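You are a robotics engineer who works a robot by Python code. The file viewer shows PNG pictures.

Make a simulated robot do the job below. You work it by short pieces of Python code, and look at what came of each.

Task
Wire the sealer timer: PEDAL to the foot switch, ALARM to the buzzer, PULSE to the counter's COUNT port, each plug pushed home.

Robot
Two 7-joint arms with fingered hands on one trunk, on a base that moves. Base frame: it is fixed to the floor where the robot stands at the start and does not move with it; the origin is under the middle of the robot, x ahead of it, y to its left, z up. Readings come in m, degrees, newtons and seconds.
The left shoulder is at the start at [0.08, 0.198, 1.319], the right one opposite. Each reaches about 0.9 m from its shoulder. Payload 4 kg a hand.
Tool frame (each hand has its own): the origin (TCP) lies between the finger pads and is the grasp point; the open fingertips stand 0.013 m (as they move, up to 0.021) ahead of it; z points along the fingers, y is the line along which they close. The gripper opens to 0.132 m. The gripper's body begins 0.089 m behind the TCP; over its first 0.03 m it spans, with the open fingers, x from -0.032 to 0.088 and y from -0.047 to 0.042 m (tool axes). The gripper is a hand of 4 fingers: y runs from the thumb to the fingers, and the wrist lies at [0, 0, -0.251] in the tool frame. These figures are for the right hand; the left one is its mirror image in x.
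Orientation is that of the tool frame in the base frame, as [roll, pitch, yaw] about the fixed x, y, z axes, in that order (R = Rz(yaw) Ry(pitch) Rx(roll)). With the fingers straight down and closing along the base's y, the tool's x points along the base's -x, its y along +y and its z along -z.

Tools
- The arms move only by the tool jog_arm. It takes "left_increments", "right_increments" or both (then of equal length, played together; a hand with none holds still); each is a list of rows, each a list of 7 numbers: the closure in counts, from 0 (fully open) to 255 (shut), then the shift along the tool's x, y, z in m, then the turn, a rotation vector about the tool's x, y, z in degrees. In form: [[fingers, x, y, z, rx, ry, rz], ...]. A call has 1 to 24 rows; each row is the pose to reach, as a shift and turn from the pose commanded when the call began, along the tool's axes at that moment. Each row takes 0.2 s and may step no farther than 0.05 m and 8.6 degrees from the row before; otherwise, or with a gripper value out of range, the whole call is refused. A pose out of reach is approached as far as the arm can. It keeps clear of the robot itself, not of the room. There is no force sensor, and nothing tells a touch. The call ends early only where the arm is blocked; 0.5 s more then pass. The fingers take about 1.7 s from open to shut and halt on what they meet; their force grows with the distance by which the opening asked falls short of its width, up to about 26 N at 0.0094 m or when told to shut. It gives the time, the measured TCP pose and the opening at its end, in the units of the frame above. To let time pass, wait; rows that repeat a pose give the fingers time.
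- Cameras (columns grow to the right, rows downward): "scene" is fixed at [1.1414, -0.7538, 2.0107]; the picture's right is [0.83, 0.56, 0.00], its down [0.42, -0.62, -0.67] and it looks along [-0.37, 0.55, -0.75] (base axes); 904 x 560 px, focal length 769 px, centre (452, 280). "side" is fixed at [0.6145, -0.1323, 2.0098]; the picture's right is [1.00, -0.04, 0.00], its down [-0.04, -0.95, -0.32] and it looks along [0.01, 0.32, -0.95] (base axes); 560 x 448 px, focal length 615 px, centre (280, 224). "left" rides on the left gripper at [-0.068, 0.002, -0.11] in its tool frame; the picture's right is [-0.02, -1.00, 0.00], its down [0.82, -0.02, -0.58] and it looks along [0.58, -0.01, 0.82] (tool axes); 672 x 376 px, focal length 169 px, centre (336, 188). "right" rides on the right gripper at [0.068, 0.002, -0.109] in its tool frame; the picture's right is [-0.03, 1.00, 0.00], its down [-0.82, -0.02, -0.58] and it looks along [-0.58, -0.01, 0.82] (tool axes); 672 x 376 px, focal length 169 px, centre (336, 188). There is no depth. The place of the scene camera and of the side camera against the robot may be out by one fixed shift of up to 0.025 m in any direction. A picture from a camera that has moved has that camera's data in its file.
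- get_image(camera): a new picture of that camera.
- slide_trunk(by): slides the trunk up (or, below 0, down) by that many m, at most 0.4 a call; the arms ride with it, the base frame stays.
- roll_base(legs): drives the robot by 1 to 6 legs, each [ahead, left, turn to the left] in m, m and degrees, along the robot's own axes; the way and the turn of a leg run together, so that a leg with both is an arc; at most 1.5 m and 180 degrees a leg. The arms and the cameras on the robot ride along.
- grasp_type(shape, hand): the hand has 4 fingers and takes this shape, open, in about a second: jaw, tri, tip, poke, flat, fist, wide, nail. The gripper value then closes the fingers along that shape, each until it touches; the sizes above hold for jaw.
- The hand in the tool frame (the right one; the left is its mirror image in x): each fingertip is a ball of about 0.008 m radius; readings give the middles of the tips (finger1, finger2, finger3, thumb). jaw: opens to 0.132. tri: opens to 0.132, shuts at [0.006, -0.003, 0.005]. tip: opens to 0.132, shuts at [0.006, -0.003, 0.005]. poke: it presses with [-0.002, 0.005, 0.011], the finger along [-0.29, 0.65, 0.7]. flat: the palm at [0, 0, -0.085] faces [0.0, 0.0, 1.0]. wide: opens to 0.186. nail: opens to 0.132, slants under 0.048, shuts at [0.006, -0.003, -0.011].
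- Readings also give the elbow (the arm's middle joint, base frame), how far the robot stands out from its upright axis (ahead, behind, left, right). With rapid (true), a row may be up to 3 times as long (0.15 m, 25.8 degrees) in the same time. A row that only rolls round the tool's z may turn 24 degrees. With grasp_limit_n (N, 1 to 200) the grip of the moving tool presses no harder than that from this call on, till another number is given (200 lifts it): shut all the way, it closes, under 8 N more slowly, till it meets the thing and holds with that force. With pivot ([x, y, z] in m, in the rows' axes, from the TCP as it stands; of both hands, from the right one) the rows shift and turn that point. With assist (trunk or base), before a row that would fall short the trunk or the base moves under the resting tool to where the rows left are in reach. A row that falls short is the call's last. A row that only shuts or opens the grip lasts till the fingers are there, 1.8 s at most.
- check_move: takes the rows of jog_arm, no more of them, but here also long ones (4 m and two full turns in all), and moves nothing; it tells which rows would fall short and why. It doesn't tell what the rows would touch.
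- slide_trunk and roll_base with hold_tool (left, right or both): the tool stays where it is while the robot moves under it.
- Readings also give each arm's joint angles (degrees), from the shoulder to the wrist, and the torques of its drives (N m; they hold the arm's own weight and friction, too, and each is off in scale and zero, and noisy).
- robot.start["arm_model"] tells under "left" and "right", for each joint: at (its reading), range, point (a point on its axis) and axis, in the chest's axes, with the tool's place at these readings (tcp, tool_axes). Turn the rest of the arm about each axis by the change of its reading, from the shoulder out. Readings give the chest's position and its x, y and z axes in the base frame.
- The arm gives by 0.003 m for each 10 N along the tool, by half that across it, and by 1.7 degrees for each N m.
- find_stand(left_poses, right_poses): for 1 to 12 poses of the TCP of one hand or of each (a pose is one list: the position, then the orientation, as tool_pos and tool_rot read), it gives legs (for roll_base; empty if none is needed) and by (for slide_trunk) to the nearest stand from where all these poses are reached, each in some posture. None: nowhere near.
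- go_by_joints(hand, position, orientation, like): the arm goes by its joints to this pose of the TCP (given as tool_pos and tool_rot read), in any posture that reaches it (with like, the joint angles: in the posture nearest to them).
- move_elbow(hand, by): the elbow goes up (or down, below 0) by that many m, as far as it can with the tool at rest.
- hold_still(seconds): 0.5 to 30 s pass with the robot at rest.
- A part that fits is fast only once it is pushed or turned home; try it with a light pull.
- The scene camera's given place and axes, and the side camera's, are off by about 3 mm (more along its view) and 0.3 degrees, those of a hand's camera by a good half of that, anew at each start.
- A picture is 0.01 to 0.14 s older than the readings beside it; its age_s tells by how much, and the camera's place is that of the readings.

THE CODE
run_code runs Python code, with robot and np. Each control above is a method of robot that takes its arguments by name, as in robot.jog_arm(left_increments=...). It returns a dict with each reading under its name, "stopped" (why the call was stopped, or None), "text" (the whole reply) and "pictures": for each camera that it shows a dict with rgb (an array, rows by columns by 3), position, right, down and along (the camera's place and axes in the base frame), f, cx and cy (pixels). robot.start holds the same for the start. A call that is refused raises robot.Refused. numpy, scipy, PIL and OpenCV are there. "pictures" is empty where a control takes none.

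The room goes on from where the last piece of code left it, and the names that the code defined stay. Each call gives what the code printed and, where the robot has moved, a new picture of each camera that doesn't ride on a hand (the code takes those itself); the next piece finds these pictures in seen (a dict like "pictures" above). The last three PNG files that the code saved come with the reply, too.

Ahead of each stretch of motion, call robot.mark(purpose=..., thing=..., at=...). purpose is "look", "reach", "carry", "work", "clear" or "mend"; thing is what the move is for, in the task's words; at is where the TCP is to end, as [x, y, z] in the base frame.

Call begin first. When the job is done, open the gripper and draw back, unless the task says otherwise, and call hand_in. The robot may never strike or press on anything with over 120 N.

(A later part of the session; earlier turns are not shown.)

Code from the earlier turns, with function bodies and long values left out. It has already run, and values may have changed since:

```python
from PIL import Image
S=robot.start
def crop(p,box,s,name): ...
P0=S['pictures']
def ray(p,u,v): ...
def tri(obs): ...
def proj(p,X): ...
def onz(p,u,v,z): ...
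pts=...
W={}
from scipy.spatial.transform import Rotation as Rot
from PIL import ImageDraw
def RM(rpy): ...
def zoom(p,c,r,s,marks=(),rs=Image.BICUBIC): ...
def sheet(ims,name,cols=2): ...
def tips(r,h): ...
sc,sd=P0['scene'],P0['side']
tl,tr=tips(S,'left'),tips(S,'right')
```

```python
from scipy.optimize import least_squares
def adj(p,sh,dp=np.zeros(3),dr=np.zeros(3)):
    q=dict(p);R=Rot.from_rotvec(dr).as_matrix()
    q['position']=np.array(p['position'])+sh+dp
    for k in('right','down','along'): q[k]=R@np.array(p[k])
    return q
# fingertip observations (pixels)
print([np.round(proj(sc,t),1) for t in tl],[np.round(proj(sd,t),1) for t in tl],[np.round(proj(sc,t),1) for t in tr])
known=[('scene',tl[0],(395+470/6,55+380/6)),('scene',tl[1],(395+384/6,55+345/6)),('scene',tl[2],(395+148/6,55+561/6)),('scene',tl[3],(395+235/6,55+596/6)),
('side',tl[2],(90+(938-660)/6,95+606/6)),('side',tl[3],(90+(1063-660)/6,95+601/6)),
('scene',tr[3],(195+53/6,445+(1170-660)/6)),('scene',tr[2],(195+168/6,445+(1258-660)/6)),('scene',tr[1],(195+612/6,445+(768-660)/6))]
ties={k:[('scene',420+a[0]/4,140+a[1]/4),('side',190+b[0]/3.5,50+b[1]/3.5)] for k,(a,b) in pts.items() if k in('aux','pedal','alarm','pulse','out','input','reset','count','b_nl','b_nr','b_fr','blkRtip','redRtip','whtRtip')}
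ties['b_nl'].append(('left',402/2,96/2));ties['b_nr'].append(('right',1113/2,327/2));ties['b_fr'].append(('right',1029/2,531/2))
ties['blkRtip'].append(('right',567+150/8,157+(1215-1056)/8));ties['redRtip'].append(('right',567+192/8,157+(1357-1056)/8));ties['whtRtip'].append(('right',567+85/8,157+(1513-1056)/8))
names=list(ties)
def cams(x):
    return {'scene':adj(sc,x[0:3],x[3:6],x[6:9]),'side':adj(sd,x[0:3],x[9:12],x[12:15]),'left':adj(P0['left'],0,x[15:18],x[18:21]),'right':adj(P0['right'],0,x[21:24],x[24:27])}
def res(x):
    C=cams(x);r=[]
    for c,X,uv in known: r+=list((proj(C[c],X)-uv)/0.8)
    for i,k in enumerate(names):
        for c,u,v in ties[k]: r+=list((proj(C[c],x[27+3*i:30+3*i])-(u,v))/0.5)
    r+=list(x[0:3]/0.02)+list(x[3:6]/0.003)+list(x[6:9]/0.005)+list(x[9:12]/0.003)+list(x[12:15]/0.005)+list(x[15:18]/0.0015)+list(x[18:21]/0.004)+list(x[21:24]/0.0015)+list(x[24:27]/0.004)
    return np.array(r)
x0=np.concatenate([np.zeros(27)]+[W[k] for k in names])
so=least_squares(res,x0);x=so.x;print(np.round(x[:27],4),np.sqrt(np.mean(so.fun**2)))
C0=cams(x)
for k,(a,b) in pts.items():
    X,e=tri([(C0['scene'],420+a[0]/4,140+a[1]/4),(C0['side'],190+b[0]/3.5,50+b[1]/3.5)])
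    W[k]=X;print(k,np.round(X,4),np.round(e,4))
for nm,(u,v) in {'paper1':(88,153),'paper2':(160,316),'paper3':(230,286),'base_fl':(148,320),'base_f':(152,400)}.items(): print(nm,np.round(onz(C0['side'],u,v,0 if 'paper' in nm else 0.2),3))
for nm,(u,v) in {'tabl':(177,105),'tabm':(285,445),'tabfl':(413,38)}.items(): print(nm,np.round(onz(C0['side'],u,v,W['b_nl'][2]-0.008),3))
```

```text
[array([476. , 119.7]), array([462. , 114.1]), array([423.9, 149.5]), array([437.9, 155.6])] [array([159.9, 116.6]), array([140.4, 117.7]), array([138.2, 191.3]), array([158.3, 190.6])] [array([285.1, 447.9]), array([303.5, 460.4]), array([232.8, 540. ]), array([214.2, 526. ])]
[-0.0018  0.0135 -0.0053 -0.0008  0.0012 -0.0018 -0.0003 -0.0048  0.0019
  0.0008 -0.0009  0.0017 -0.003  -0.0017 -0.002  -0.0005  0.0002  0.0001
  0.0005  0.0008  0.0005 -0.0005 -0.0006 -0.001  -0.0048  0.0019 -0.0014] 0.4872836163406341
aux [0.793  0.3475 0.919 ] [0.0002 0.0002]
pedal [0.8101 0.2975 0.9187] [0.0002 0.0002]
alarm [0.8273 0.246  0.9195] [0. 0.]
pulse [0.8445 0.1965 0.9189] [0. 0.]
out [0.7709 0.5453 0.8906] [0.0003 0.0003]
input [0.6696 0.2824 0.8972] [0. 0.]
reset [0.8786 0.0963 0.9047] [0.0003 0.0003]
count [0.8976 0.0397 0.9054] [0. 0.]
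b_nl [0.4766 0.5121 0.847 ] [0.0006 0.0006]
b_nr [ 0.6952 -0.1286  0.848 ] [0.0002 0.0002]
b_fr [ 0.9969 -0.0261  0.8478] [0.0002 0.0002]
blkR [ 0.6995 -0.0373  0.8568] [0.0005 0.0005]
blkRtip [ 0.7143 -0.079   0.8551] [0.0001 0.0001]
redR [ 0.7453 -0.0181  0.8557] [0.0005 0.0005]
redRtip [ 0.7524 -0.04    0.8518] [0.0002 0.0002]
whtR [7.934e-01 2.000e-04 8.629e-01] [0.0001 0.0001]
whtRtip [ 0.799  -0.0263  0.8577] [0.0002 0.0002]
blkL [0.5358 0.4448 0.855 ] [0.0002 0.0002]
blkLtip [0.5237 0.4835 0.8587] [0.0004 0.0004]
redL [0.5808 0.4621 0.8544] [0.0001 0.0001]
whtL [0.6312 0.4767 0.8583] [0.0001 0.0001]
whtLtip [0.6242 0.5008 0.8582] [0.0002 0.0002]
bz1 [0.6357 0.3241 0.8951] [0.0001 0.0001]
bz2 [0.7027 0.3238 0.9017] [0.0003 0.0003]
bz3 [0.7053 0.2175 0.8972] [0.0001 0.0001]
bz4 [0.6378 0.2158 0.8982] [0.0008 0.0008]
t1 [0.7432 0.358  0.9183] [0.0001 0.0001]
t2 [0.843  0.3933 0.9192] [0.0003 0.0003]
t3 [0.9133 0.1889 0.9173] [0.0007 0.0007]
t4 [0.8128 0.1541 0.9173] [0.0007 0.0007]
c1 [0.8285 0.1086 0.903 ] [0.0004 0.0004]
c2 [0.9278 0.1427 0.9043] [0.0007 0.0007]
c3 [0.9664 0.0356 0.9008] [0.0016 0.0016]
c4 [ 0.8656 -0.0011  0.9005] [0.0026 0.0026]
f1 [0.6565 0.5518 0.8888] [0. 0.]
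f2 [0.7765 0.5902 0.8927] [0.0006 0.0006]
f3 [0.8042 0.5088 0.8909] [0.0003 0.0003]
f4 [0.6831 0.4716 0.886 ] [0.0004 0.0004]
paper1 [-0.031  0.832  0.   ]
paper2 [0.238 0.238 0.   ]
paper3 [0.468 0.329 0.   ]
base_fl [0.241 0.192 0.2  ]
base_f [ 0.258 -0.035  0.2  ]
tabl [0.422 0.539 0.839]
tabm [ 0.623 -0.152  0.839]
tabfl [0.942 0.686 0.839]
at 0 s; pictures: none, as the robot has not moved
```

```python
O=np.array([0.4766,0.5121,0.848]);U=np.array([0.3229,-0.9464,0]);V=np.array([0.9464,0.3229,0]);Z=np.array([0,0,1.])
def B(u,v,h=0): return O+u*U+v*V+h*Z
def toB(X): d=np.array(X)-O;return np.array([d@U,d@V,d[2]])
for k in W: print(k,np.round(toB(W[k]),3),end='; ')
AM=S['arm_model']
def rodr(a,t):
    a=np.array(a)/np.linalg.norm(a);K=np.array([[0,-a[2],a[1]],[a[2],0,-a[0]],[-a[1],a[0],0]]);return np.eye(3)+np.sin(t)*K+(1-np.cos(t))*K@K
def fk(h,q,full=False):
    m=AM[h];R=np.eye(3);t=np.zeros(3);ax=[];pt=[]
    for i in range(7):
        a=np.array(m['axis'][i]);p=np.array(m['point'][i]);ax.append(R@a);pt.append(R@p+t)
        Ri=rodr(a,np.radians(q[i]-m['at'][i]));t=R@(p-Ri@p)+t;R=R@Ri
    T=R@np.array(m['tcp'])+t;Rt=R@np.array(m['tool_axes']).T
    return (T,Rt,np.array(ax),np.array(pt)) if full else (T,Rt)
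def ik(h,p,R,q0,it=60,k0=0.3):
    q=np.array(q0,float);rg=np.array(AM[h]['range']);mid=rg.mean(1);half=(rg[:,1]-rg[:,0])/2
    for n in range(it):
        T,Rt,ax,pt=fk(h,q,True)
        e=np.concatenate([p-T,0.3*Rot.from_matrix(R@Rt.T).as_rotvec()])
        J=np.vstack([np.cross(ax,T-pt).T,0.3*ax.T])
        Ji=J.T@np.linalg.inv(J@J.T+1e-4*np.eye(6))
        g=-k0*((q-mid)/half)**5*(n<it-8)*0.3
        dq=Ji@e+(np.eye(7)-Ji@J)@g
        m=np.abs(dq).max()
        if m>0.3:dq*=0.3/m
        q=np.clip(q+np.degrees(dq),rg[:,0],rg[:,1])
    T,Rt=fk(h,q)
    return q,np.linalg.norm(p-T)+0.3*np.linalg.norm(Rot.from_matrix(R@Rt.T).as_rotvec())
def frame(h,z,c):
    z=z/np.linalg.norm(z);c=c-z*(c@z);c/=np.linalg.norm(c);x=c if h=='right' else -c
    return np.column_stack([x,np.cross(z,x),z])
def Rpick(h,p,a):
    a=np.radians(a);return frame(h,-np.cos(a)*Z+np.sin(a)*p,np.cos(a)*p+np.sin(a)*Z)
def az(d): d=np.radians(d);return np.cos(d)*V-np.sin(d)*U   # 0 = away from robot, + = to the left
def Rins(h,w,a):
    a=np.radians(a);return frame(h,-np.sin(a)*Z+np.cos(a)*w,-np.cos(a)*Z-np.sin(a)*w)
def toChest(st,p,R):
    Rz=rodr(Z,np.radians(st[2]));return Rz.T@(p-np.array([st[0],st[1],st[3]])),Rz.T@R
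rng=np.random.default_rng(0)
def sols(h,st,p,R,n=14):
    rg=np.array(AM[h]['range']);out=[]
    pc,Rc=toChest(st,p,R)
    for i in range(n):
        q0=np.array([0,30,30,60,*rng.uniform(-150,150,3)])
        q,e=ik(h,pc,Rc,q0,40)
        if e<1e-3 and not any(np.abs(q[4:]-o[4:]).max()<25 for o in out): out.append(q)
    return out
print()
c=B(0.38,-0.40);st=(c[0],c[1],18.8,1.32);print(st)
for h,nm,p,R in [('left','pickW',W['whtL'],Rpick('left',-U,45)),('left','pickB',W['blkL'],Rpick('left',-U,45)),('right','pickW',W['whtR'],Rpick('right',U,45)),('right','pickB',W['blkR'],Rpick('right',U,45))]+\
  [('left','pulse%d'%d,W['pulse']+0.02*Z,Rins('left',az(d),45)) for d in(0,-45,-90)]+[('left','out%d'%d,W['out']+0.02*Z,Rins('left',az(d),45)) for d in(0,-45,-90)]+[('right','count%d'%d,W['count']+0.02*Z,Rins('right',az(d),45)) for d in(0,45,90)]+[('right','pedal%d'%d,W['pedal']+0.02*Z,Rins('right',az(d),45)) for d in(0,45,90)]:
    print(h,nm,[np.round(q).astype(int).tolist() for q in sols(h,st,p,R)])
```

```text
aux [0.258 0.246 0.071]; pedal [0.311 0.246 0.071]; alarm [0.365 0.246 0.072]; pulse [0.417 0.246 0.071]; out [0.064 0.289 0.043]; input [0.28  0.108 0.049]; reset [0.523 0.246 0.057]; count [0.583 0.246 0.057]; b_nl [ 0.     0.    -0.001]; b_nr [ 0.677 -0.     0.   ]; b_fr [ 0.677  0.319 -0.   ]; blkR [0.592 0.034 0.009]; blkRtip [0.636 0.034 0.007]; redR [0.589 0.083 0.008]; redRtip [0.612 0.083 0.004]; whtR [0.587 0.135 0.015]; whtRtip [0.614 0.131 0.01 ]; blkL [0.083 0.034 0.007]; blkLtip [0.042 0.035 0.011]; redL [0.081 0.082 0.006]; whtL [0.083 0.135 0.01 ]; whtLtip [0.058 0.136 0.01 ]; bz1 [0.229 0.09  0.047]; bz2 [0.251 0.153 0.054]; bz3 [0.353 0.121 0.049]; bz4 [0.333 0.057 0.05 ]; t1 [0.232 0.203 0.07 ]; t2 [0.231 0.308 0.071]; t3 [0.447 0.309 0.069]; t4 [0.447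 0.203 0.069]; c1 [0.496 0.203 0.055]; c2 [0.495 0.308 0.056]; c3 [0.609 0.31  0.053]; c4 [0.611 0.202 0.052]; f1 [0.021 0.183 0.041]; f2 [0.023 0.309 0.045]; f3 [0.109 0.309 0.043]; f4 [0.105 0.182 0.038]; 
(np.float64(0.220742), np.float64(0.023307999999999968), 18.8, 1.32)
left pickW [[-10, 7, 35, 52, -2, -124, -133], [-10, 8, 31, 56, 91, 125, -40]]
left pickB [[-12, -2, 12, 93, 7, -139, -128], [-12, -12, 32, 80, 83, 135, -49]]
right pickW [[-20, 13, 32, 48, 86, 135, -37], [-20, 12, 35, 44, 6, -133, -117]]
right pickB [[-25, -13, 47, 63, 15, -146, -108], [-25, 3, 11, 89, 65, 159, -61], [-25, -23, 76, 32, 91, 131, -26]]
left pulse0 [[-31, -6, 69, 34, -5, -70, -34], [-31, 13, 21, 78, 132, 86, 95]]
left pulse-45 [[-14, 1, 47, 57, 46, -79, -100]]
left pulse-90 [[-6, 45, 2, 51, 81, -111, -134]]
left out0 [[15, -3, 54, 48, 31, -66, -90]]
left out-45 [[27, 39, -1, 60, 73, -100, -130], [27, 25, 43, 18, -162, 89, -15]]
left out-90 []
right count0 [[1, -3, 28, 88, 24, -81, -68], [1, -8, 39, 80, 159, 78, 67]]
right count45 [[17, 9, 31, 67, 70, -100, -117], [17, -5, 74, 23, -164, 85, -2]]
right count90 [[18, 57, -5, 35, 87, -125, -151]]
right pedal0 [[-34, 8, 40, 58, -2, -81, -31], [-34, 16, 20, 74, 130, 86, 99]]
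right pedal45 [[-18, -3, 68, 32, 41, -68, -104]]
right pedal90 [[-9, 45, 4, 47, 78, -107, -135]]
at 0 s; pictures: none, as the robot has not moved
```

```python
def show(r,keys=None):
    for k in r:
        if k in('text','pictures','arm_model','chest axes'): continue
        if keys is None or any(s in k for s in keys): print(k,r[k])
robot.mark(purpose='reach',thing='buzzer',at=[0.67,0.27,0.88])
r=robot.roll_base(legs=[[0.222,-0.052,18.8]])
show(r,['stopped','robot','chest','tool'])
r=robot.grasp_type(shape='tip',hand='left')
show(r)
L=robot.get_image(camera='left');print(L.keys())
pl=L['pictures']['left'];pr=robot.get_image(camera='right')['pictures']['right']
crop(pl,(0,0,672,376),2,'a.png');crop(pr,(0,0,672,376),2,'b.png')
```

```text
stopped None
left_tool_pos [0.4763, 0.4483, 0.9862]
left_tool_rot [180.0, -0.1, -160.7]
right_tool_pos [0.9766, -0.2649, 0.984]
right_tool_rot [179.9, -0.2, -160.7]
robot x, y, heading [0.2231, -0.0134, 19.4]
chest position [0.2263, -0.0147, 1.3197]
stopped None
time 3.5
left_tool_pos [0.4749, 0.4487, 0.9871]
left_tool_rot [180.0, -0.1, -160.7]
left_grip_width 0.132
left_shape tip
left_fingertips [[-0.0178, 0.0749, 0.0055], [0.0183, 0.0735, 0.0046], [0.0174, -0.0737, 0.005], [-0.0185, -0.0738, 0.005]]
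left_joint angles [26.8, -36.9, 95.3, 59.6, 73.5, -163.3, 136.7]
left_joint torques [0.64, 8.04, 12.04, 5.24, -0.12, 0.03, 0.05]
left_elbow [0.2725, 0.2414, 1.1276]
right_tool_pos [0.9742, -0.2664, 0.985]
right_tool_rot [179.9, -0.1, -160.7]
right_grip_width 0.1319
right_shape jaw
right_fingertips [[0.0188, 0.0736, 0.0048], [-0.0178, 0.0733, 0.0053], [-0.0181, -0.0736, 0.0045], [0.0178, -0.0736, 0.0043]]
right_joint angles [27.8, 63.9, -5.5, 47.8, 129.8, 134.9, 12.0]
right_joint torques [-0.49, 21.64, 12.1, 6.11, 0.13, -0.09, 0.08]
right_elbow [0.6731, -0.2218, 1.1897]
trunk travel left (down, up) [-0.728, 0.112]
robot x, y, heading [0.2229, -0.0135, 19.4]
stands out [0.681, 0.275, 0.437, 0.568]
chest position [0.2245, -0.0147, 1.3185]
dict_keys(['stopped', 'text', 'taken', 'pictures'])
at 3 s; pictures: scene, side, a.png, b.png
```

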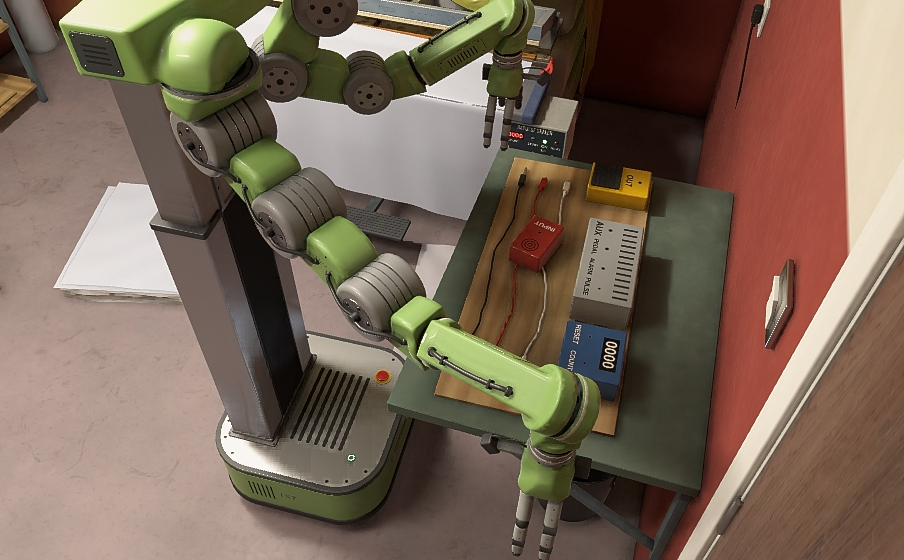

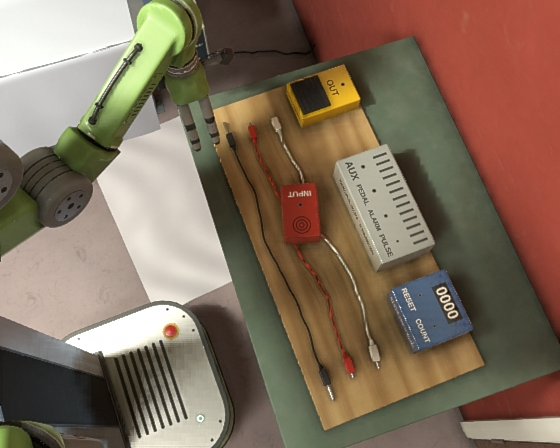

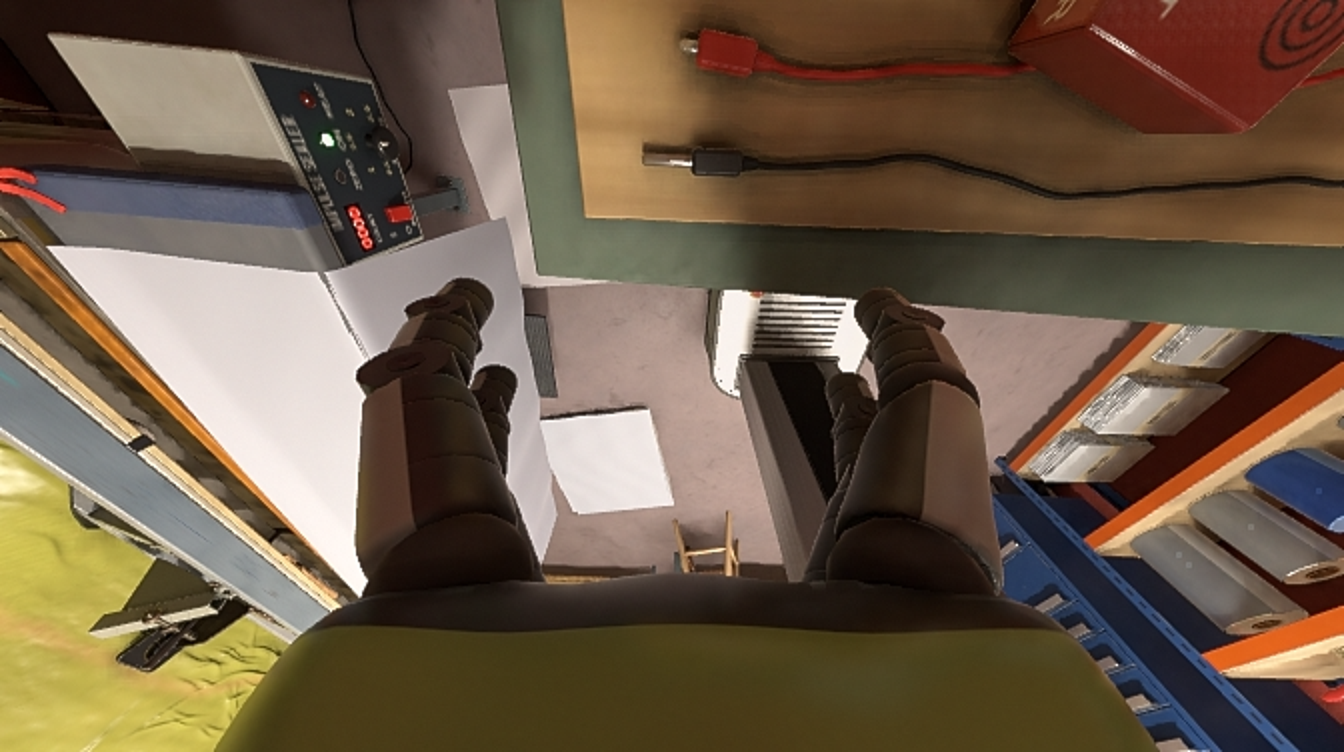

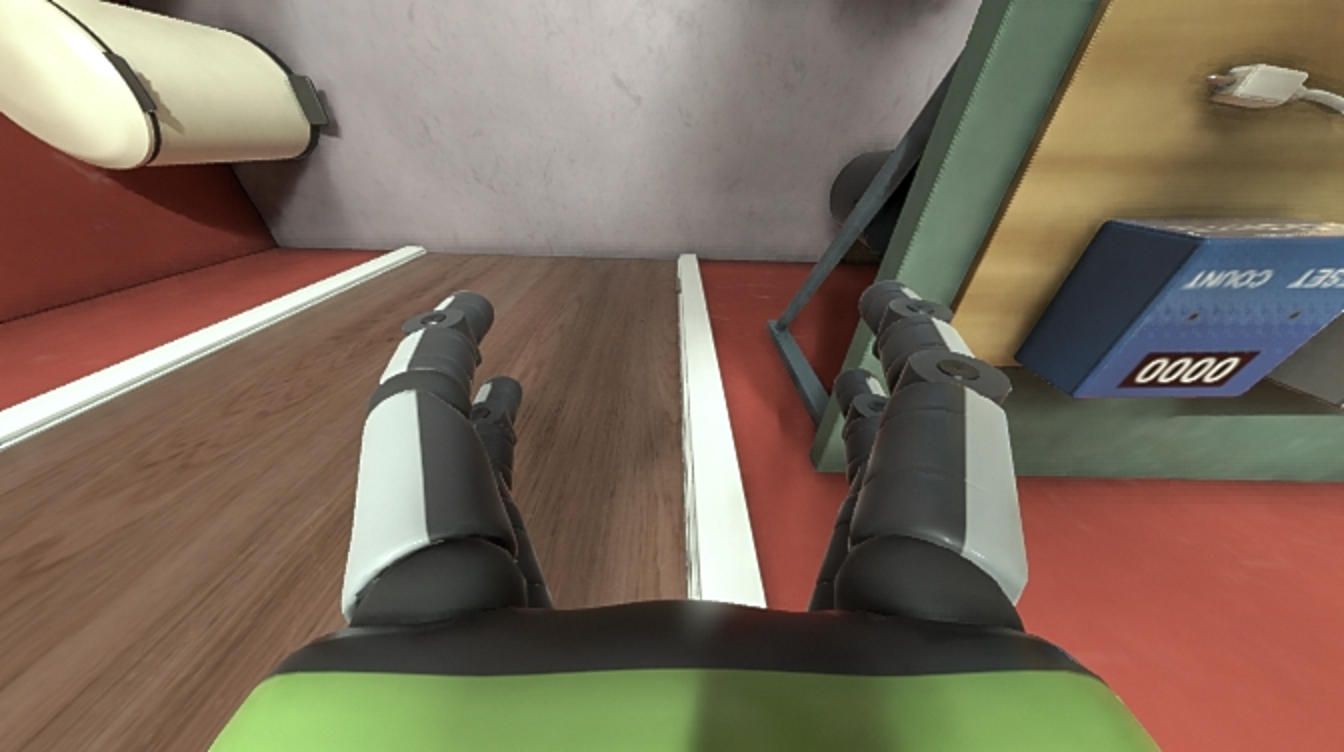

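```python
from scipy.spatial.transform import Slerp
from scipy.interpolate import CubicSpline, PchipInterpolator
last=r
def pose(r,h): return np.array(r[h+'_tool_pos']),RM(r[h+'_tool_rot'])
cmd={h:pose(last,h) for h in('left','right')};grip={'left':0,'right':0}
def cl(w): return float(np.clip(255*(1-w/0.132),0,255))
def dense(h,wps,cut=0.05,n=600):
    # wps: list of (pos,R,closure); corners rounded
    P=[cmd[h][0]]+[np.array(w[0]) for w in wps];Rs=[cmd[h][1]]+[w[1] for w in wps];G=[grip[h]]+[w[2] for w in wps]
    seg=[max(np.linalg.norm(P[i+1]-P[i]),np.linalg.norm(Rot.from_matrix(Rs[i].T@Rs[i+1]).as_rotvec())*0.33,1e-4) for i in range(len(P)-1)]
    s=np.concatenate([[0],np.cumsum(seg)]);t=np.linspace(0,s[-1],n)
    pp=np.array([np.interp(t,s,np.array(P)[:,k]) for k in range(3)]).T
    qq=Slerp(s,Rot.from_matrix(np.array(Rs)))(np.clip(t,0,s[-1])).as_quat()
    for i in range(1,n):
        if qq[i]@qq[i-1]<0: qq[i]*=-1
    gg=np.interp(t,s,G)
    if len(wps)>1 and cut>0:
        k=max(1,min(n//3,int(cut/s[-1]*n/2)))
        def sm(a):
            e=np.vstack([2*a[0]-a[k:0:-1],a,2*a[-1]-a[-2:-k-2:-1]]);ker=np.ones(2*k+1)/(2*k+1)
            return np.array([np.convolve(e[:,j],ker,'valid') for j in range(a.shape[1])]).T
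        pp=sm(pp);qq=sm(qq)
    return pp,Rot.from_quat(qq),gg
def plan(h,wps,v=0.04,w=7.5,cut=0.05,n=None,ease=True):
    pp,RR,gg=dense(h,wps,cut)
    ds=np.maximum(np.linalg.norm(np.diff(pp,axis=0),axis=1)/v,np.degrees((RR[:-1].inv()*RR[1:]).magnitude())/w)+1e-9
    c=np.concatenate([[0],np.cumsum(ds)]);T=c[-1]
    if n is None: n=int(np.ceil(T+(1.2 if ease and T>1 else 0)-1e-6));n=max(n,1)
    wt=np.ones(n)
    if ease and n>2: wt[0]=0.5;wt[-1]=0.35
    tt=np.cumsum(wt)/wt.sum()*T
    idx=np.clip(np.round(np.interp(tt,c,np.arange(len(c)))).astype(int),0,len(c)-1)
    return [(pp[i],RR[int(i)].as_matrix(),float(gg[i])) for i in idx]
def torows(h,path,base=None):
    p0,R0=base or cmd[h]
    return [[float(np.clip(g,0,255))]+[float(a) for a in R0.T@(p-p0)]+[float(a) for a in np.degrees(Rot.from_matrix(R0.T@R).as_rotvec())] for p,R,g in path]
def run(paths,quiet=False,**kw):
    global last
    n=max(len(p) for p in paths.values())
    paths={h:p+[p[-1]]*(n-len(p)) for h,p in paths.items()}
    for i in range(0,n,24):
        a={h+'_increments':torows(h,p[i:i+24]) for h,p in paths.items()}
        last=robot.jog_arm(**a,**kw)
        for h,p in paths.items():
            e=p[i:i+24][-1];cmd[h]=(e[0],e[1]);grip[h]=e[2]
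        if last['stopped']: print('STOPPED',last['stopped']);break
    if not quiet:
        for h in paths: status(h)
    return last
def status(h):
    p,R=pose(last,h)
    print(h,'t',last['time'],'B',np.round(toB(p),4),'err mm(uvz)',np.round((toB(p)-toB(cmd[h][0]))*1e3,1),'rot err',np.round(np.degrees(Rot.from_matrix(cmd[h][1].T@R).as_rotvec()),1),'w',last[h+'_grip_width'],'q',last[h+'_joint angles'])
def check(paths):
    n=max(len(p) for p in paths.values());paths={h:p+[p[-1]]*(n-len(p)) for h,p in paths.items()}
    idx=np.unique(np.round(np.linspace(0,n-1,min(n,24))).astype(int))
    c=robot.check_move(**{h+'_increments':torows(h,[p[i] for i in idx]) for h,p in paths.items()});print(c['text']);return c
def img(c): return robot.get_image(camera=c)['pictures'][c]
def fix(p,c):
    q=dict(p)
    for k in('position','right','down','along'): q[k]=C0[c][k]
    return q
def full(p,name,s=2): crop(p,(0,0,p['rgb'].shape[1],p['rgb'].shape[0]),s,name)
bzc=(W['bz1']+W['bz2']+W['bz3']+W['bz4'])/4
bl=(W['bz3']+W['bz4']-W['bz1']-W['bz2']);bl[2]=0;bl/=np.linalg.norm(bl);print(bzc,bl)
Rb=frame('right',-Z,bl)
pre=np.array([bzc[0],bzc[1],0.848+0.125])+0.02*bl
pr_=plan('right',[(B(0.6,0.14,0.16),Slerp([0,1],Rot.from_matrix([cmd['right'][1],Rb]))(0.55).as_matrix(),40),(pre,Rb,cl(0.098))],v=0.045,cut=0.15)
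pl_=[(cmd['left'][0],cmd['left'][1],g) for g in np.linspace(0,cl(0.036),len(pr_)+1)[1:]]
print(len(pr_));c=check({'right':pr_})
```

```text
[0.67035886 0.27030531 0.89803824] [ 0.02177616 -0.99976287  0.        ]
15
every row is in reach
right fingertips at the last pose, as now bent (base frame): [[0.596, 0.231, 0.968], [0.595, 0.267, 0.968], [0.743, 0.271, 0.969], [0.744, 0.235, 0.969]]
at 3 s; pictures: scene, side
```

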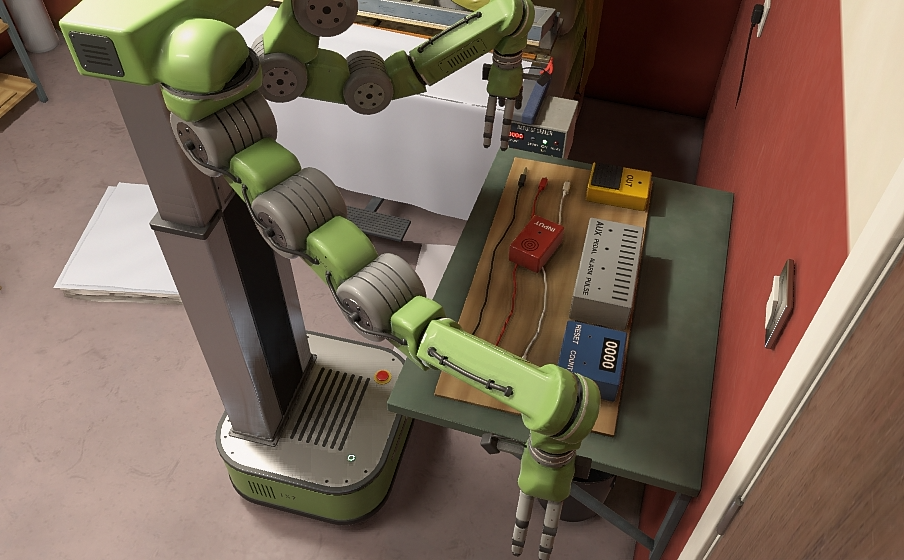

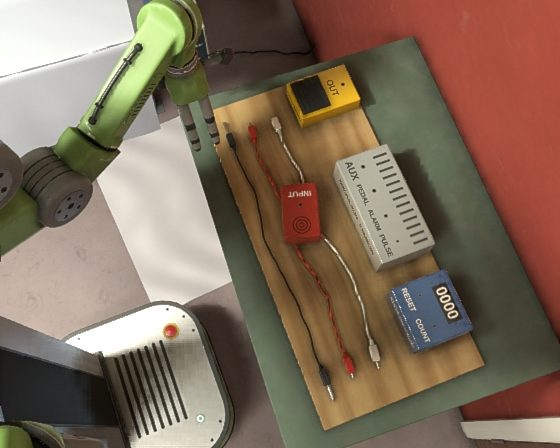

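```python
HP={'left':[pl],'right':[pr]}
robot.mark(purpose='reach',thing='buzzer',at=pre.tolist())
run({'right':pr_,'left':pl_})
show(last,['finger','chest'])
pl=img('left');pr=img('right');HP['left'].append(pl);HP['right'].append(pr)
full(pl,'a.png');full(pr,'b.png')
```

```text
right t 7.6 B [0.3106 0.0965 0.1254] err mm(uvz) [ 0.1 -2.8  0.4] rot err [ 0.   0.1 -0.3] w 0.0961 q [-35.2, 21.8, 44.0, 49.7, 114.1, 154.7, -12.8]
left t 7.6 B [ 0.0599 -0.0223  0.1373] err mm(uvz) [ 0.4 -0.3 -1.8] rot err [0. 0. 0.] w 0.035 q [26.7, -37.0, 95.4, 59.6, 73.5, -163.2, 136.8]
left_fingertips [[-0.0186, 0.0256, 0.0055], [0.018, 0.0261, 0.0057], [0.0179, -0.0257, 0.0057], [-0.0181, -0.0259, 0.0048]]
right_fingertips [[0.0182, 0.0562, 0.0045], [-0.0174, 0.0567, 0.0047], [-0.0178, -0.0565, 0.0059], [0.0173, -0.0567, 0.0062]]
chest position [0.224, -0.0144, 1.3183]
at 8 s; pictures: scene, side, a.png, b.png
```

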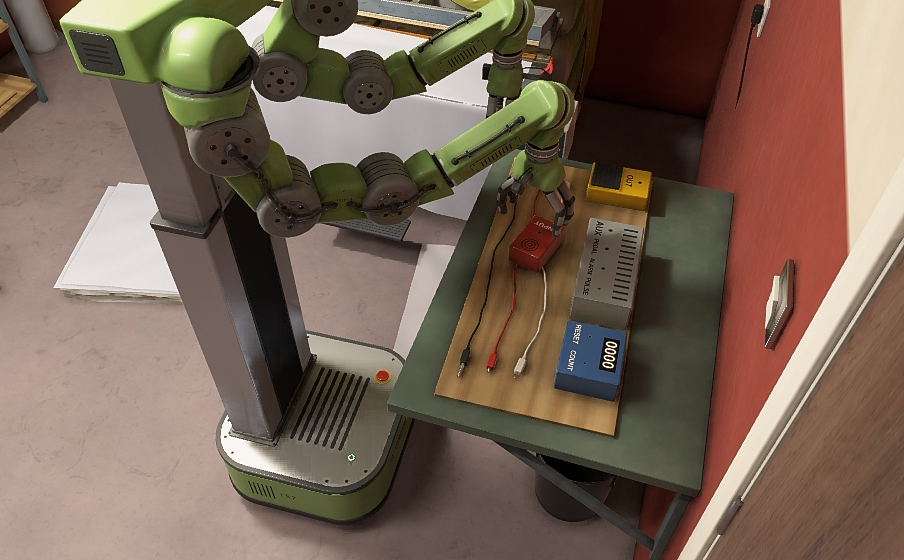

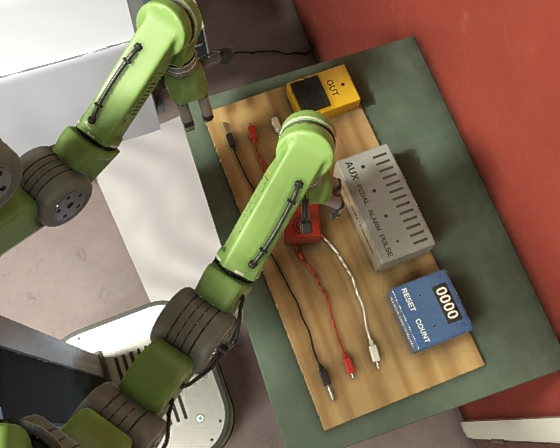

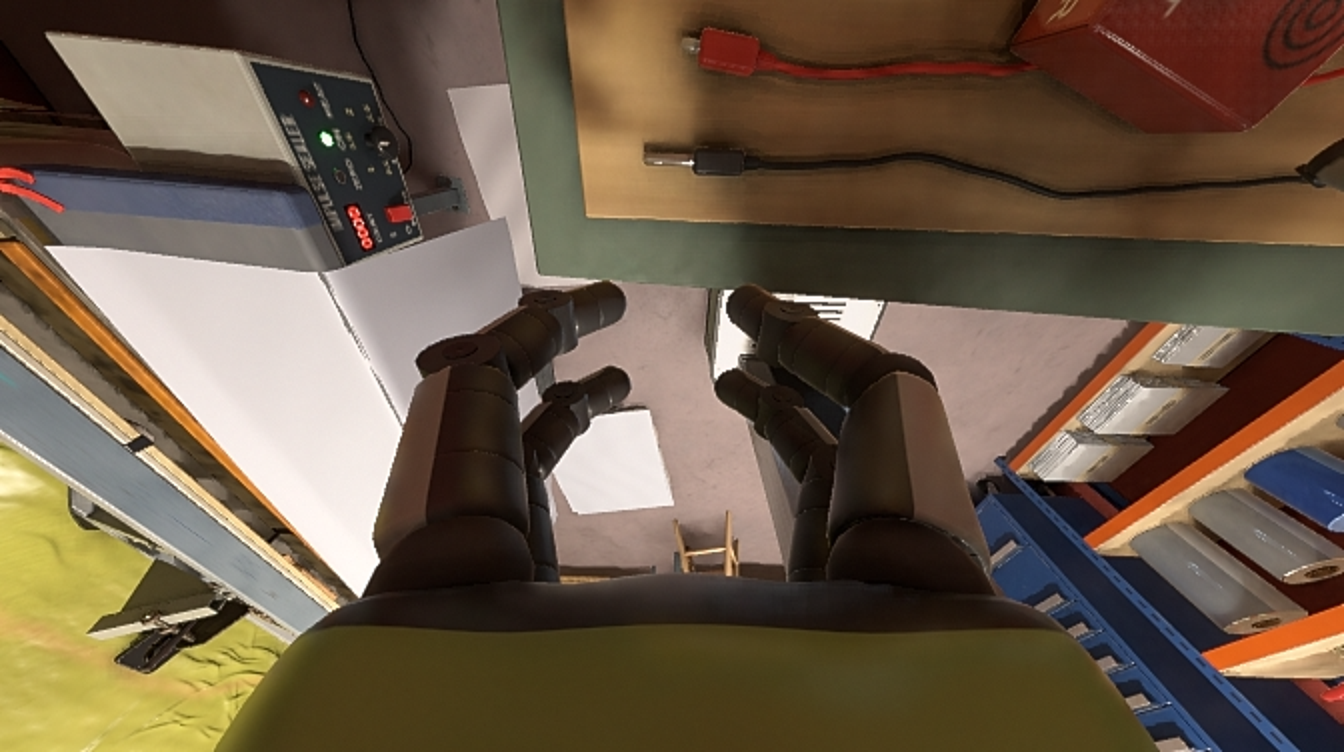

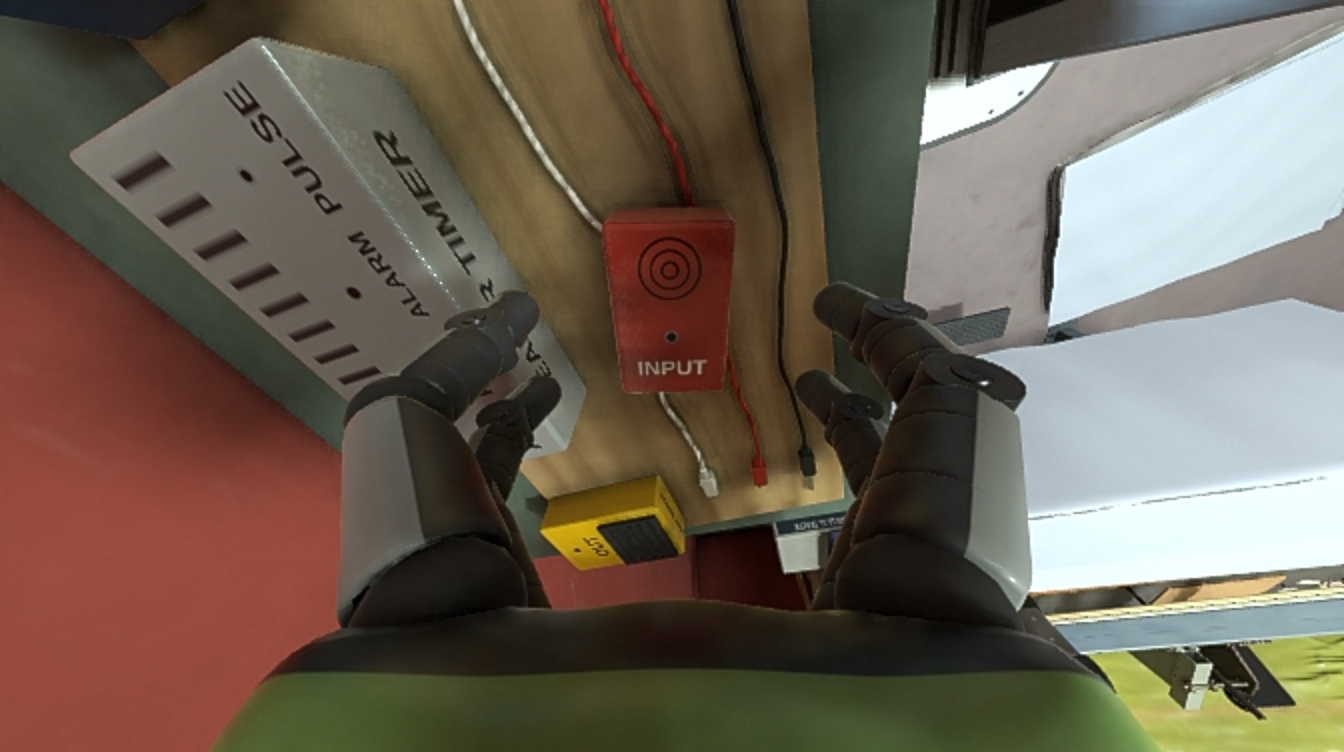

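```python
def blob(p,uv,r=4,dark=True):
    g=np.asarray(p['rgb']).astype(float).mean(2);u,v=uv
    for it in range(3):
        x0,y0=int(round(u-r-1)),int(round(v-r-1));w=g[y0:y0+2*r+3,x0:x0+2*r+3]
        yy,xx=np.mgrid[0:w.shape[0],0:w.shape[1]];xx=xx+x0+0.5;yy=yy+y0+0.5
        d=np.hypot(xx-u,yy-v);bg=np.median(w[(d>r-0.5)&(d<r+1.2)])
        a=np.clip((bg-w) if dark else (w-bg),0,None)*(d<r);a=np.clip(a-0.25*a.max(),0,None)
        u,v=(a*xx).sum()/a.sum(),(a*yy).sum()/a.sum()
    return np.array([u,v])
for k,uv in {'bz':(603,222),'bz_':(736,220),'bz__':(724,390),'bz___':(624,392)}.items(): print(np.round(onz(pr,uv[0]/2,uv[1]/2,0.898),4))
for k,uv in {'pulse':(246,175),'alarm':(353,293),'input':(671,337),'out':(577,549)}.items():
    b=blob(pr,np.array(uv)/2,5 if k!='out' else 3);print(k,np.round(b,2),np.round(proj(pr,W[k]),2),np.round(toB(onz(pr,*b,W[k][2]))-toB(W[k]),4))
for a,b in [((706,92),(352,117)),((812,104),(447,88)),((797,195),(493,193)),((686,182),(399,224))]:
    X,e=tri([(C0['scene'],420+a[0]/4,140+a[1]/4),(C0['side'],190+b[0]/3.5,50+b[1]/3.5)]);print('pedal',np.round(toB(X),4),np.round(e,4))
st=(0.2245,-0.0147,19.4,1.319)
def Rv(h,p): return frame(h,-Z,-p)
def Rh(h,d,t=0): t=np.radians(t);return frame(h,az(d)*np.cos(t)-Z*np.sin(t),Z)
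for zz in(1.319,1.40):
  st=(0.2245,-0.0147,19.4,zz);print(zz)
  for h,nm,p,R in [('left','pickW',B(0.105,0.135,0.013),Rv('left',-U)),('left','pickB',B(0.105,0.034,0.013),Rv('left',-U)),('left','pickBR',B(0.55,0.034,0.013),Rv('left',U)),('right','pickW',B(0.565,0.135,0.013),Rv('right',U))]+\
  [('left','pulse%d'%d,W['pulse']+0.04*Z,Rh('left',d)) for d in(-30,)]+[('left','pedal%d'%d,W['pedal']+0.04*Z,Rh('left',d)) for d in(-30,)]+[('left','out%d'%d,W['out']+0.04*Z,Rh('left',d)) for d in(20,45)]+[('right','count%d'%d,W['count']+0.04*Z,Rh('right',d)) for d in(0,30)]+[('right','input%d'%d,W['input']+0.04*Z,Rh('right',d)) for d in(40,70)]:
    print(h,nm,[np.round(q).astype(int).tolist() for q in sols(h,st,p,R,10)])
sheet([zoom(pl,(362,26),(45,22),12),zoom(pl,(352,80),(45,22),12)],'a.png',1)
```

```text
[0.7017 0.2159 0.898 ]
[0.6343 0.2151 0.898 ]
[0.6309 0.3237 0.898 ]
[0.7002 0.3254 0.898 ]
pulse [123.17  88.01] [126.78  91.55] [0.0028 0.0003 0.    ]
alarm [176.91 146.54] [177.92 147.48] [0.0011 0.0001 0.    ]
input [335.83 168.75] [333.75 168.42] [-0.0013 -0.0023  0.    ]
out [288.71 275.18] [288.35 273.63] [-0.0061  0.0023  0.    ]
pedal [0.0239 0.1894 0.0434] [0. 0.]
pedal [0.0306 0.2469 0.0528] [0.0007 0.0007]
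pedal [0.101  0.2478 0.0465] [0.0012 0.0012]
pedal [0.0977 0.1896 0.0399] [0.0003 0.0003]
1.319
left pickW [[13, 24, 5, 81, 57, -144, 43], [13, 21, 13, 76, 125, 142, 111]]
left pickB [[17, -22, 67, 60, 48, -132, 31], [17, -17, 56, 69, 127, 139, 110]]
left pickBR [[-43, 6, 62, 26, 141, 116, 3], [-43, 13, 36, 54, 48, -131, -90]]
right pickW [[-5, 17, 15, 79, 57, -144, 63]]
left pulse-30 [[-12, -19, 55, 44, -69, 24, 145], [-12, 3, 4, 84, 92, -21, 9], [-12, -19, 57, 42, 125, -24, -24]]
left pedal-30 [[5, -23, 67, 32, -82, 44, 145], [5, -2, 11, 81, 100, -41, 12]]
left out20 [[10, -9, 48, 35, -141, -21, -117], [10, 7, 5, 72, -116, -13, -147], [10, 8, 3, 73, 58, 13, 26], [10, -9, 48, 35, 28, 21, 53]]
left out45 [[-4, 13, 18, 46, 64, 57, 1], [-4, 7, 41, 22, -91, -60, -138]]
right count0 [[-5, -2, -1, 93, 87, 6, -1], [-5, -24, 45, 61, 32, 11, 53], [-5, -15, 25, 77, -118, -7, -148]]
right count30 [[16, -20, 69, 22, -87, 56, 139], [15, 2, 6, 80, 106, -52, 11]]
right input40 [[-35, -28, 44, 64, -32, 12, 116], [-35, -5, -4, 97, 107, -6, -14], [-34, -16, 18, 84, -57, 7, 144]]
right input70 [[-15, -5, 20, 70, 111, -64, 11], [-15, -18, 57, 37, -97, 66, 144]]
1.4
left pickW [[13, 7, 53, 25, 31, -101, 18]]
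left pickB [[17, -25, 78, 32, 32, -102, 15], [17, 7, 0, 97, 132, 131, 115]]
left pickBR [[-43, 11, 47, 25, 31, -101, -107], [-43, 12, 44, 30, 148, 104, 10]]
right pickW [[-5, 23, -1, 77, 138, 122, 144], [-5, 15, 15, 67, 41, -120, 47]]
left pulse-30 [[-12, 9, -3, 68, 135, -27, -33], [-12, -1, 23, 50, -54, 30, 126]]
left pedal-30 [[5, 8, -1, 69, 121, -44, -13], [5, -9, 49, 23, -71, 50, 125]]
left out20 [[10, 17, -2, 51, 16, 30, 61], [10, 17, -2, 51, -149, -30, -104]]
left out45 [[-4, 43, -12, 19, 41, 69, 29], [-4, 43, -12, 19, -101, -69, -113]]
right count0 [[-5, 2, -2, 74, 14, 20, 67], [-5, 4, -5, 76, -156, -19, -103]]
right count30 [[15, -4, 39, 28, 131, -60, -20]]
right input40 [[-35, -3, 0, 75, -21, 21, 100]]
right input70 [[-15, 10, -2, 62, 122, -67, -6], [-15, 1, 20, 46, -93, 68, 134]]
at 8 s; pictures: a.png
```

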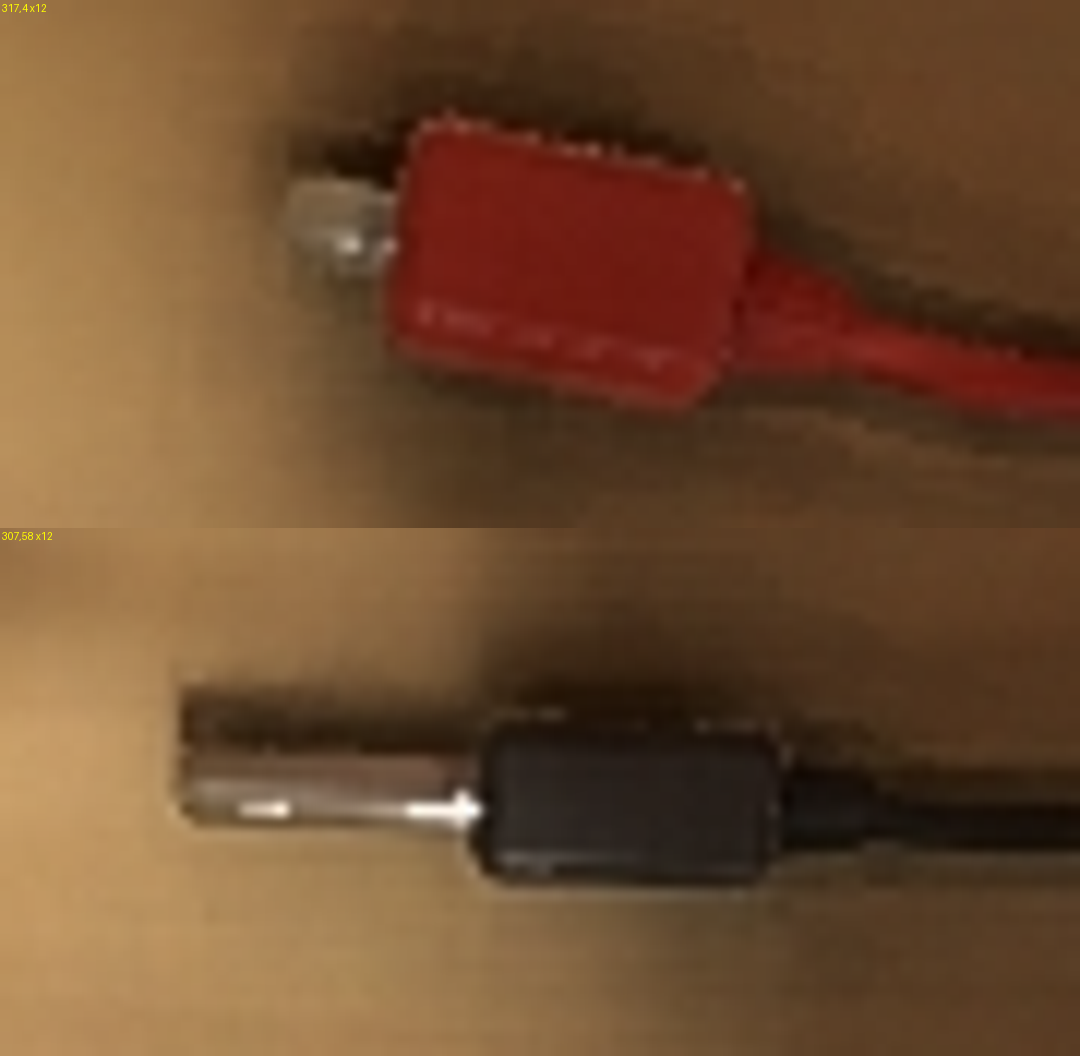

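```python
def sync(h): cmd[h]=pose(last,h)
def camtool(p,h,r=None):
    t,R=pose(r or last,h);q=dict(p);q['position']=R.T@(p['position']-t)
    for k in('right','down','along'): q[k]=R.T@p[k]
    return q
def onplane(p,u,v,n,d0):
    o,d=ray(p,u,v);n=np.array(n,float);return o+d*(d0-o@n)/(d@n)
ctl=camtool(pl,'left');ctr=camtool(pr,'right')
for c in(ctl,ctr): print({k:np.round(c[k],4) for k in('position','right','down','along')})
for nm,(u,v),x in [('tip',(606,303),-0.018),('tipR',(747,306),-0.018),('tipfar',(613,383),0.018),('dip',(545,298),-0.027),('pip',(458,352),-0.029),('pip out',(416,358),-0.029),('dip out',(520,300),-0.027),('pipR out',(936,375),-0.027),('base out',(375,545),-0.018)]:
    print(nm,np.round(onplane(ctl,u/2,v/2,[1,0,0],x),4))
sync('right');sync('left')
g=np.array([0.668,0.270,0.848+0.036])
robot.mark(purpose='reach',thing='buzzer',at=g.tolist())
path=plan('right',[(g+0.05*Z,Rb,cl(0.094)),(g,Rb,cl(0.088))],v=0.035)
run({'right':path+[(g,Rb,255)]},grasp_limit_n=18)
show(last,['right_finger'])
pr=img('right');full(pr,'b.png')
```

```text
{'position': array([-0.0682,  0.0014, -0.1104]), 'right': array([-0.0264, -0.9997,  0.0016]), 'down': array([ 0.8165, -0.0224, -0.5769]), 'along': array([ 0.5768, -0.014 ,  0.8168])}
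{'position': array([ 0.0685,  0.0035, -0.1097]), 'right': array([-2.750e-02,  9.996e-01,  8.000e-04]), 'down': array([-0.8154, -0.022 , -0.5785]), 'along': array([-0.5783, -0.0165,  0.8157])}
tip [-0.018   0.0244  0.0061]
tipR [-0.018  -0.0276  0.0067]
tipfar [0.018  0.0245 0.0055]
dip [-0.027   0.0394 -0.0121]
pip [-0.029   0.0469 -0.0477]
pip out [-0.029   0.0542 -0.0504]
dip out [-0.027   0.0463 -0.0141]
pipR out [-0.027  -0.0578 -0.0494]
base out [-0.018   0.0439 -0.0842]
right t 10.3 B [0.2886 0.1033 0.0333] err mm(uvz) [-2.3  0.4 -2.7] rot err [-0.1 -0.2  0.3] w 0.0671 q [-36.5, 29.7, 20.3, 54.4, 132.1, 131.6, 6.8]
right_fingertips [[0.0183, 0.0388, 0.0053], [-0.0179, 0.0371, 0.0048], [-0.0172, -0.0435, 0.0053], [0.0187, -0.0425, 0.0053]]
at 10 s; pictures: scene, side, b.png
```

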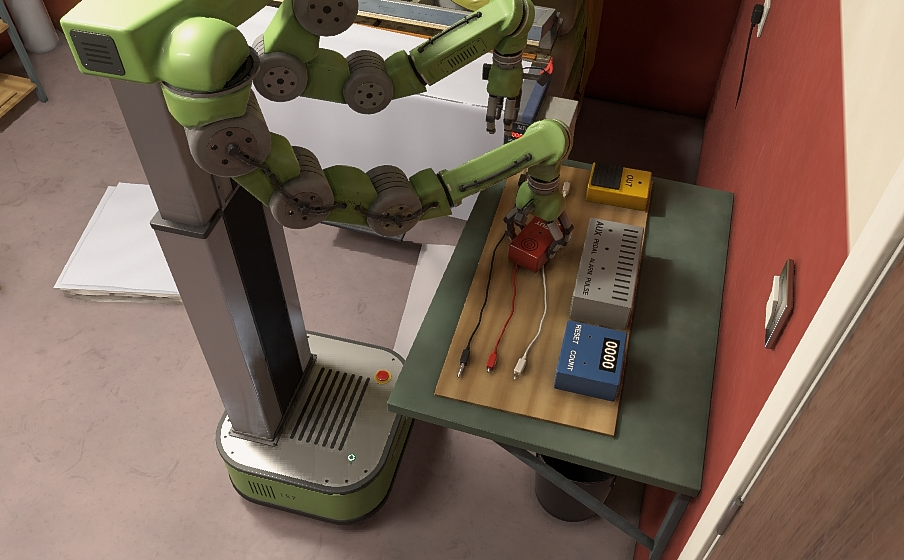

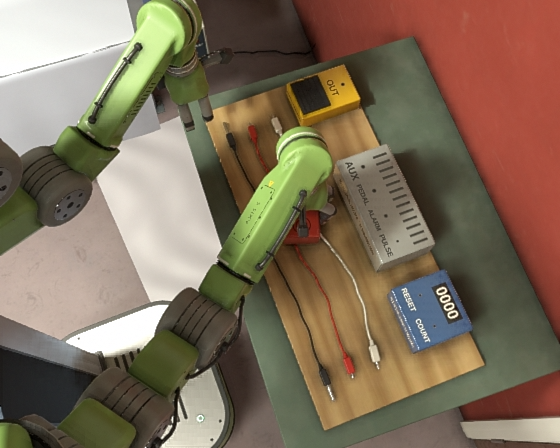

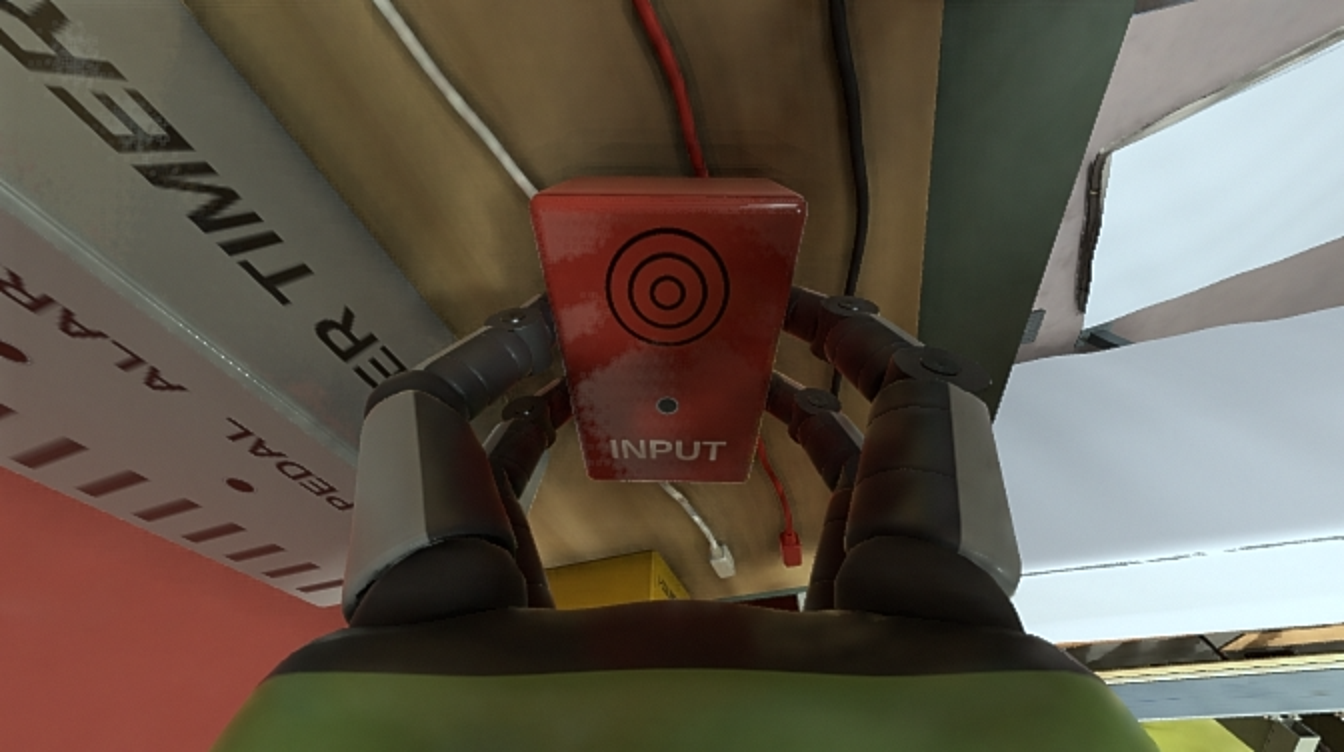

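```python
BZ0=pose(last,'right');HP['right'].append(pr)
park=B(0.72,0.04,0.11)
pr_=plan('right',[(g+0.085*Z,Rb,255),(park,Rb,255)],v=0.04,cut=0.08)
preL=B(0.108,0.126,0.075);RL=Rv('left',-U)
pl_=plan('left',[(B(0.09,0.07,0.12),Slerp([0,1],Rot.from_matrix([cmd['left'][1],RL]))(0.7).as_matrix(),cl(0.03)),(preL,RL,cl(0.027))],v=0.04,w=8,cut=0.1)
d=max(0,len(pr_)-len(pl_)+2);pl_=[(cmd['left'][0],cmd['left'][1],grip['left'])]*d+pl_
print(len(pr_),len(pl_));c=check({'right':pr_,'left':pl_})
if 'every row' in c['text']:
    robot.mark(purpose='carry',thing='buzzer',at=park.tolist())
    run({'right':pr_,'left':pl_})
    show(last,['finger'])
    pl=img('left');HP['left'].append(pl);full(pl,'a.png')
```

```text
14 16
every row is in reach
left fingertips at the last pose, as now bent (base frame): [[0.661, 0.442, 0.92], [0.649, 0.476, 0.92], [0.6, 0.459, 0.92], [0.612, 0.425, 0.92]]
right fingertips at the last pose, as now bent (base frame): [[0.708, -0.174, 0.953], [0.709, -0.138, 0.953], [0.79, -0.136, 0.953], [0.79, -0.172, 0.953]]
right t 14.0 B [0.7158 0.039  0.1094] err mm(uvz) [-4.1 -1.  -0.6] rot err [-0.1 -0.2  0.2] w 0.0645 q [16.1, -23.5, 79.3, 61.2, 109.5, 160.1, -68.4]
left t 14.0 B [0.1087 0.1265 0.0753] err mm(uvz) [0.7 0.5 0.3] rot err [-0.   0.1  0. ] w 0.0276 q [13.2, 1.9, 59.6, 48.5, 55.1, -141.8, 41.6]
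left_fingertips [[-0.0173, 0.022, 0.0052], [0.0176, 0.0224, 0.0053], [0.0175, -0.0217, 0.0046], [-0.018, -0.022, 0.005]]
right_fingertips [[0.0182, 0.0374, 0.0054], [-0.0179, 0.0371, 0.0048], [-0.0173, -0.0431, 0.0047], [0.0176, -0.042, 0.0058]]
at 14 s; pictures: scene, side, a.png
```

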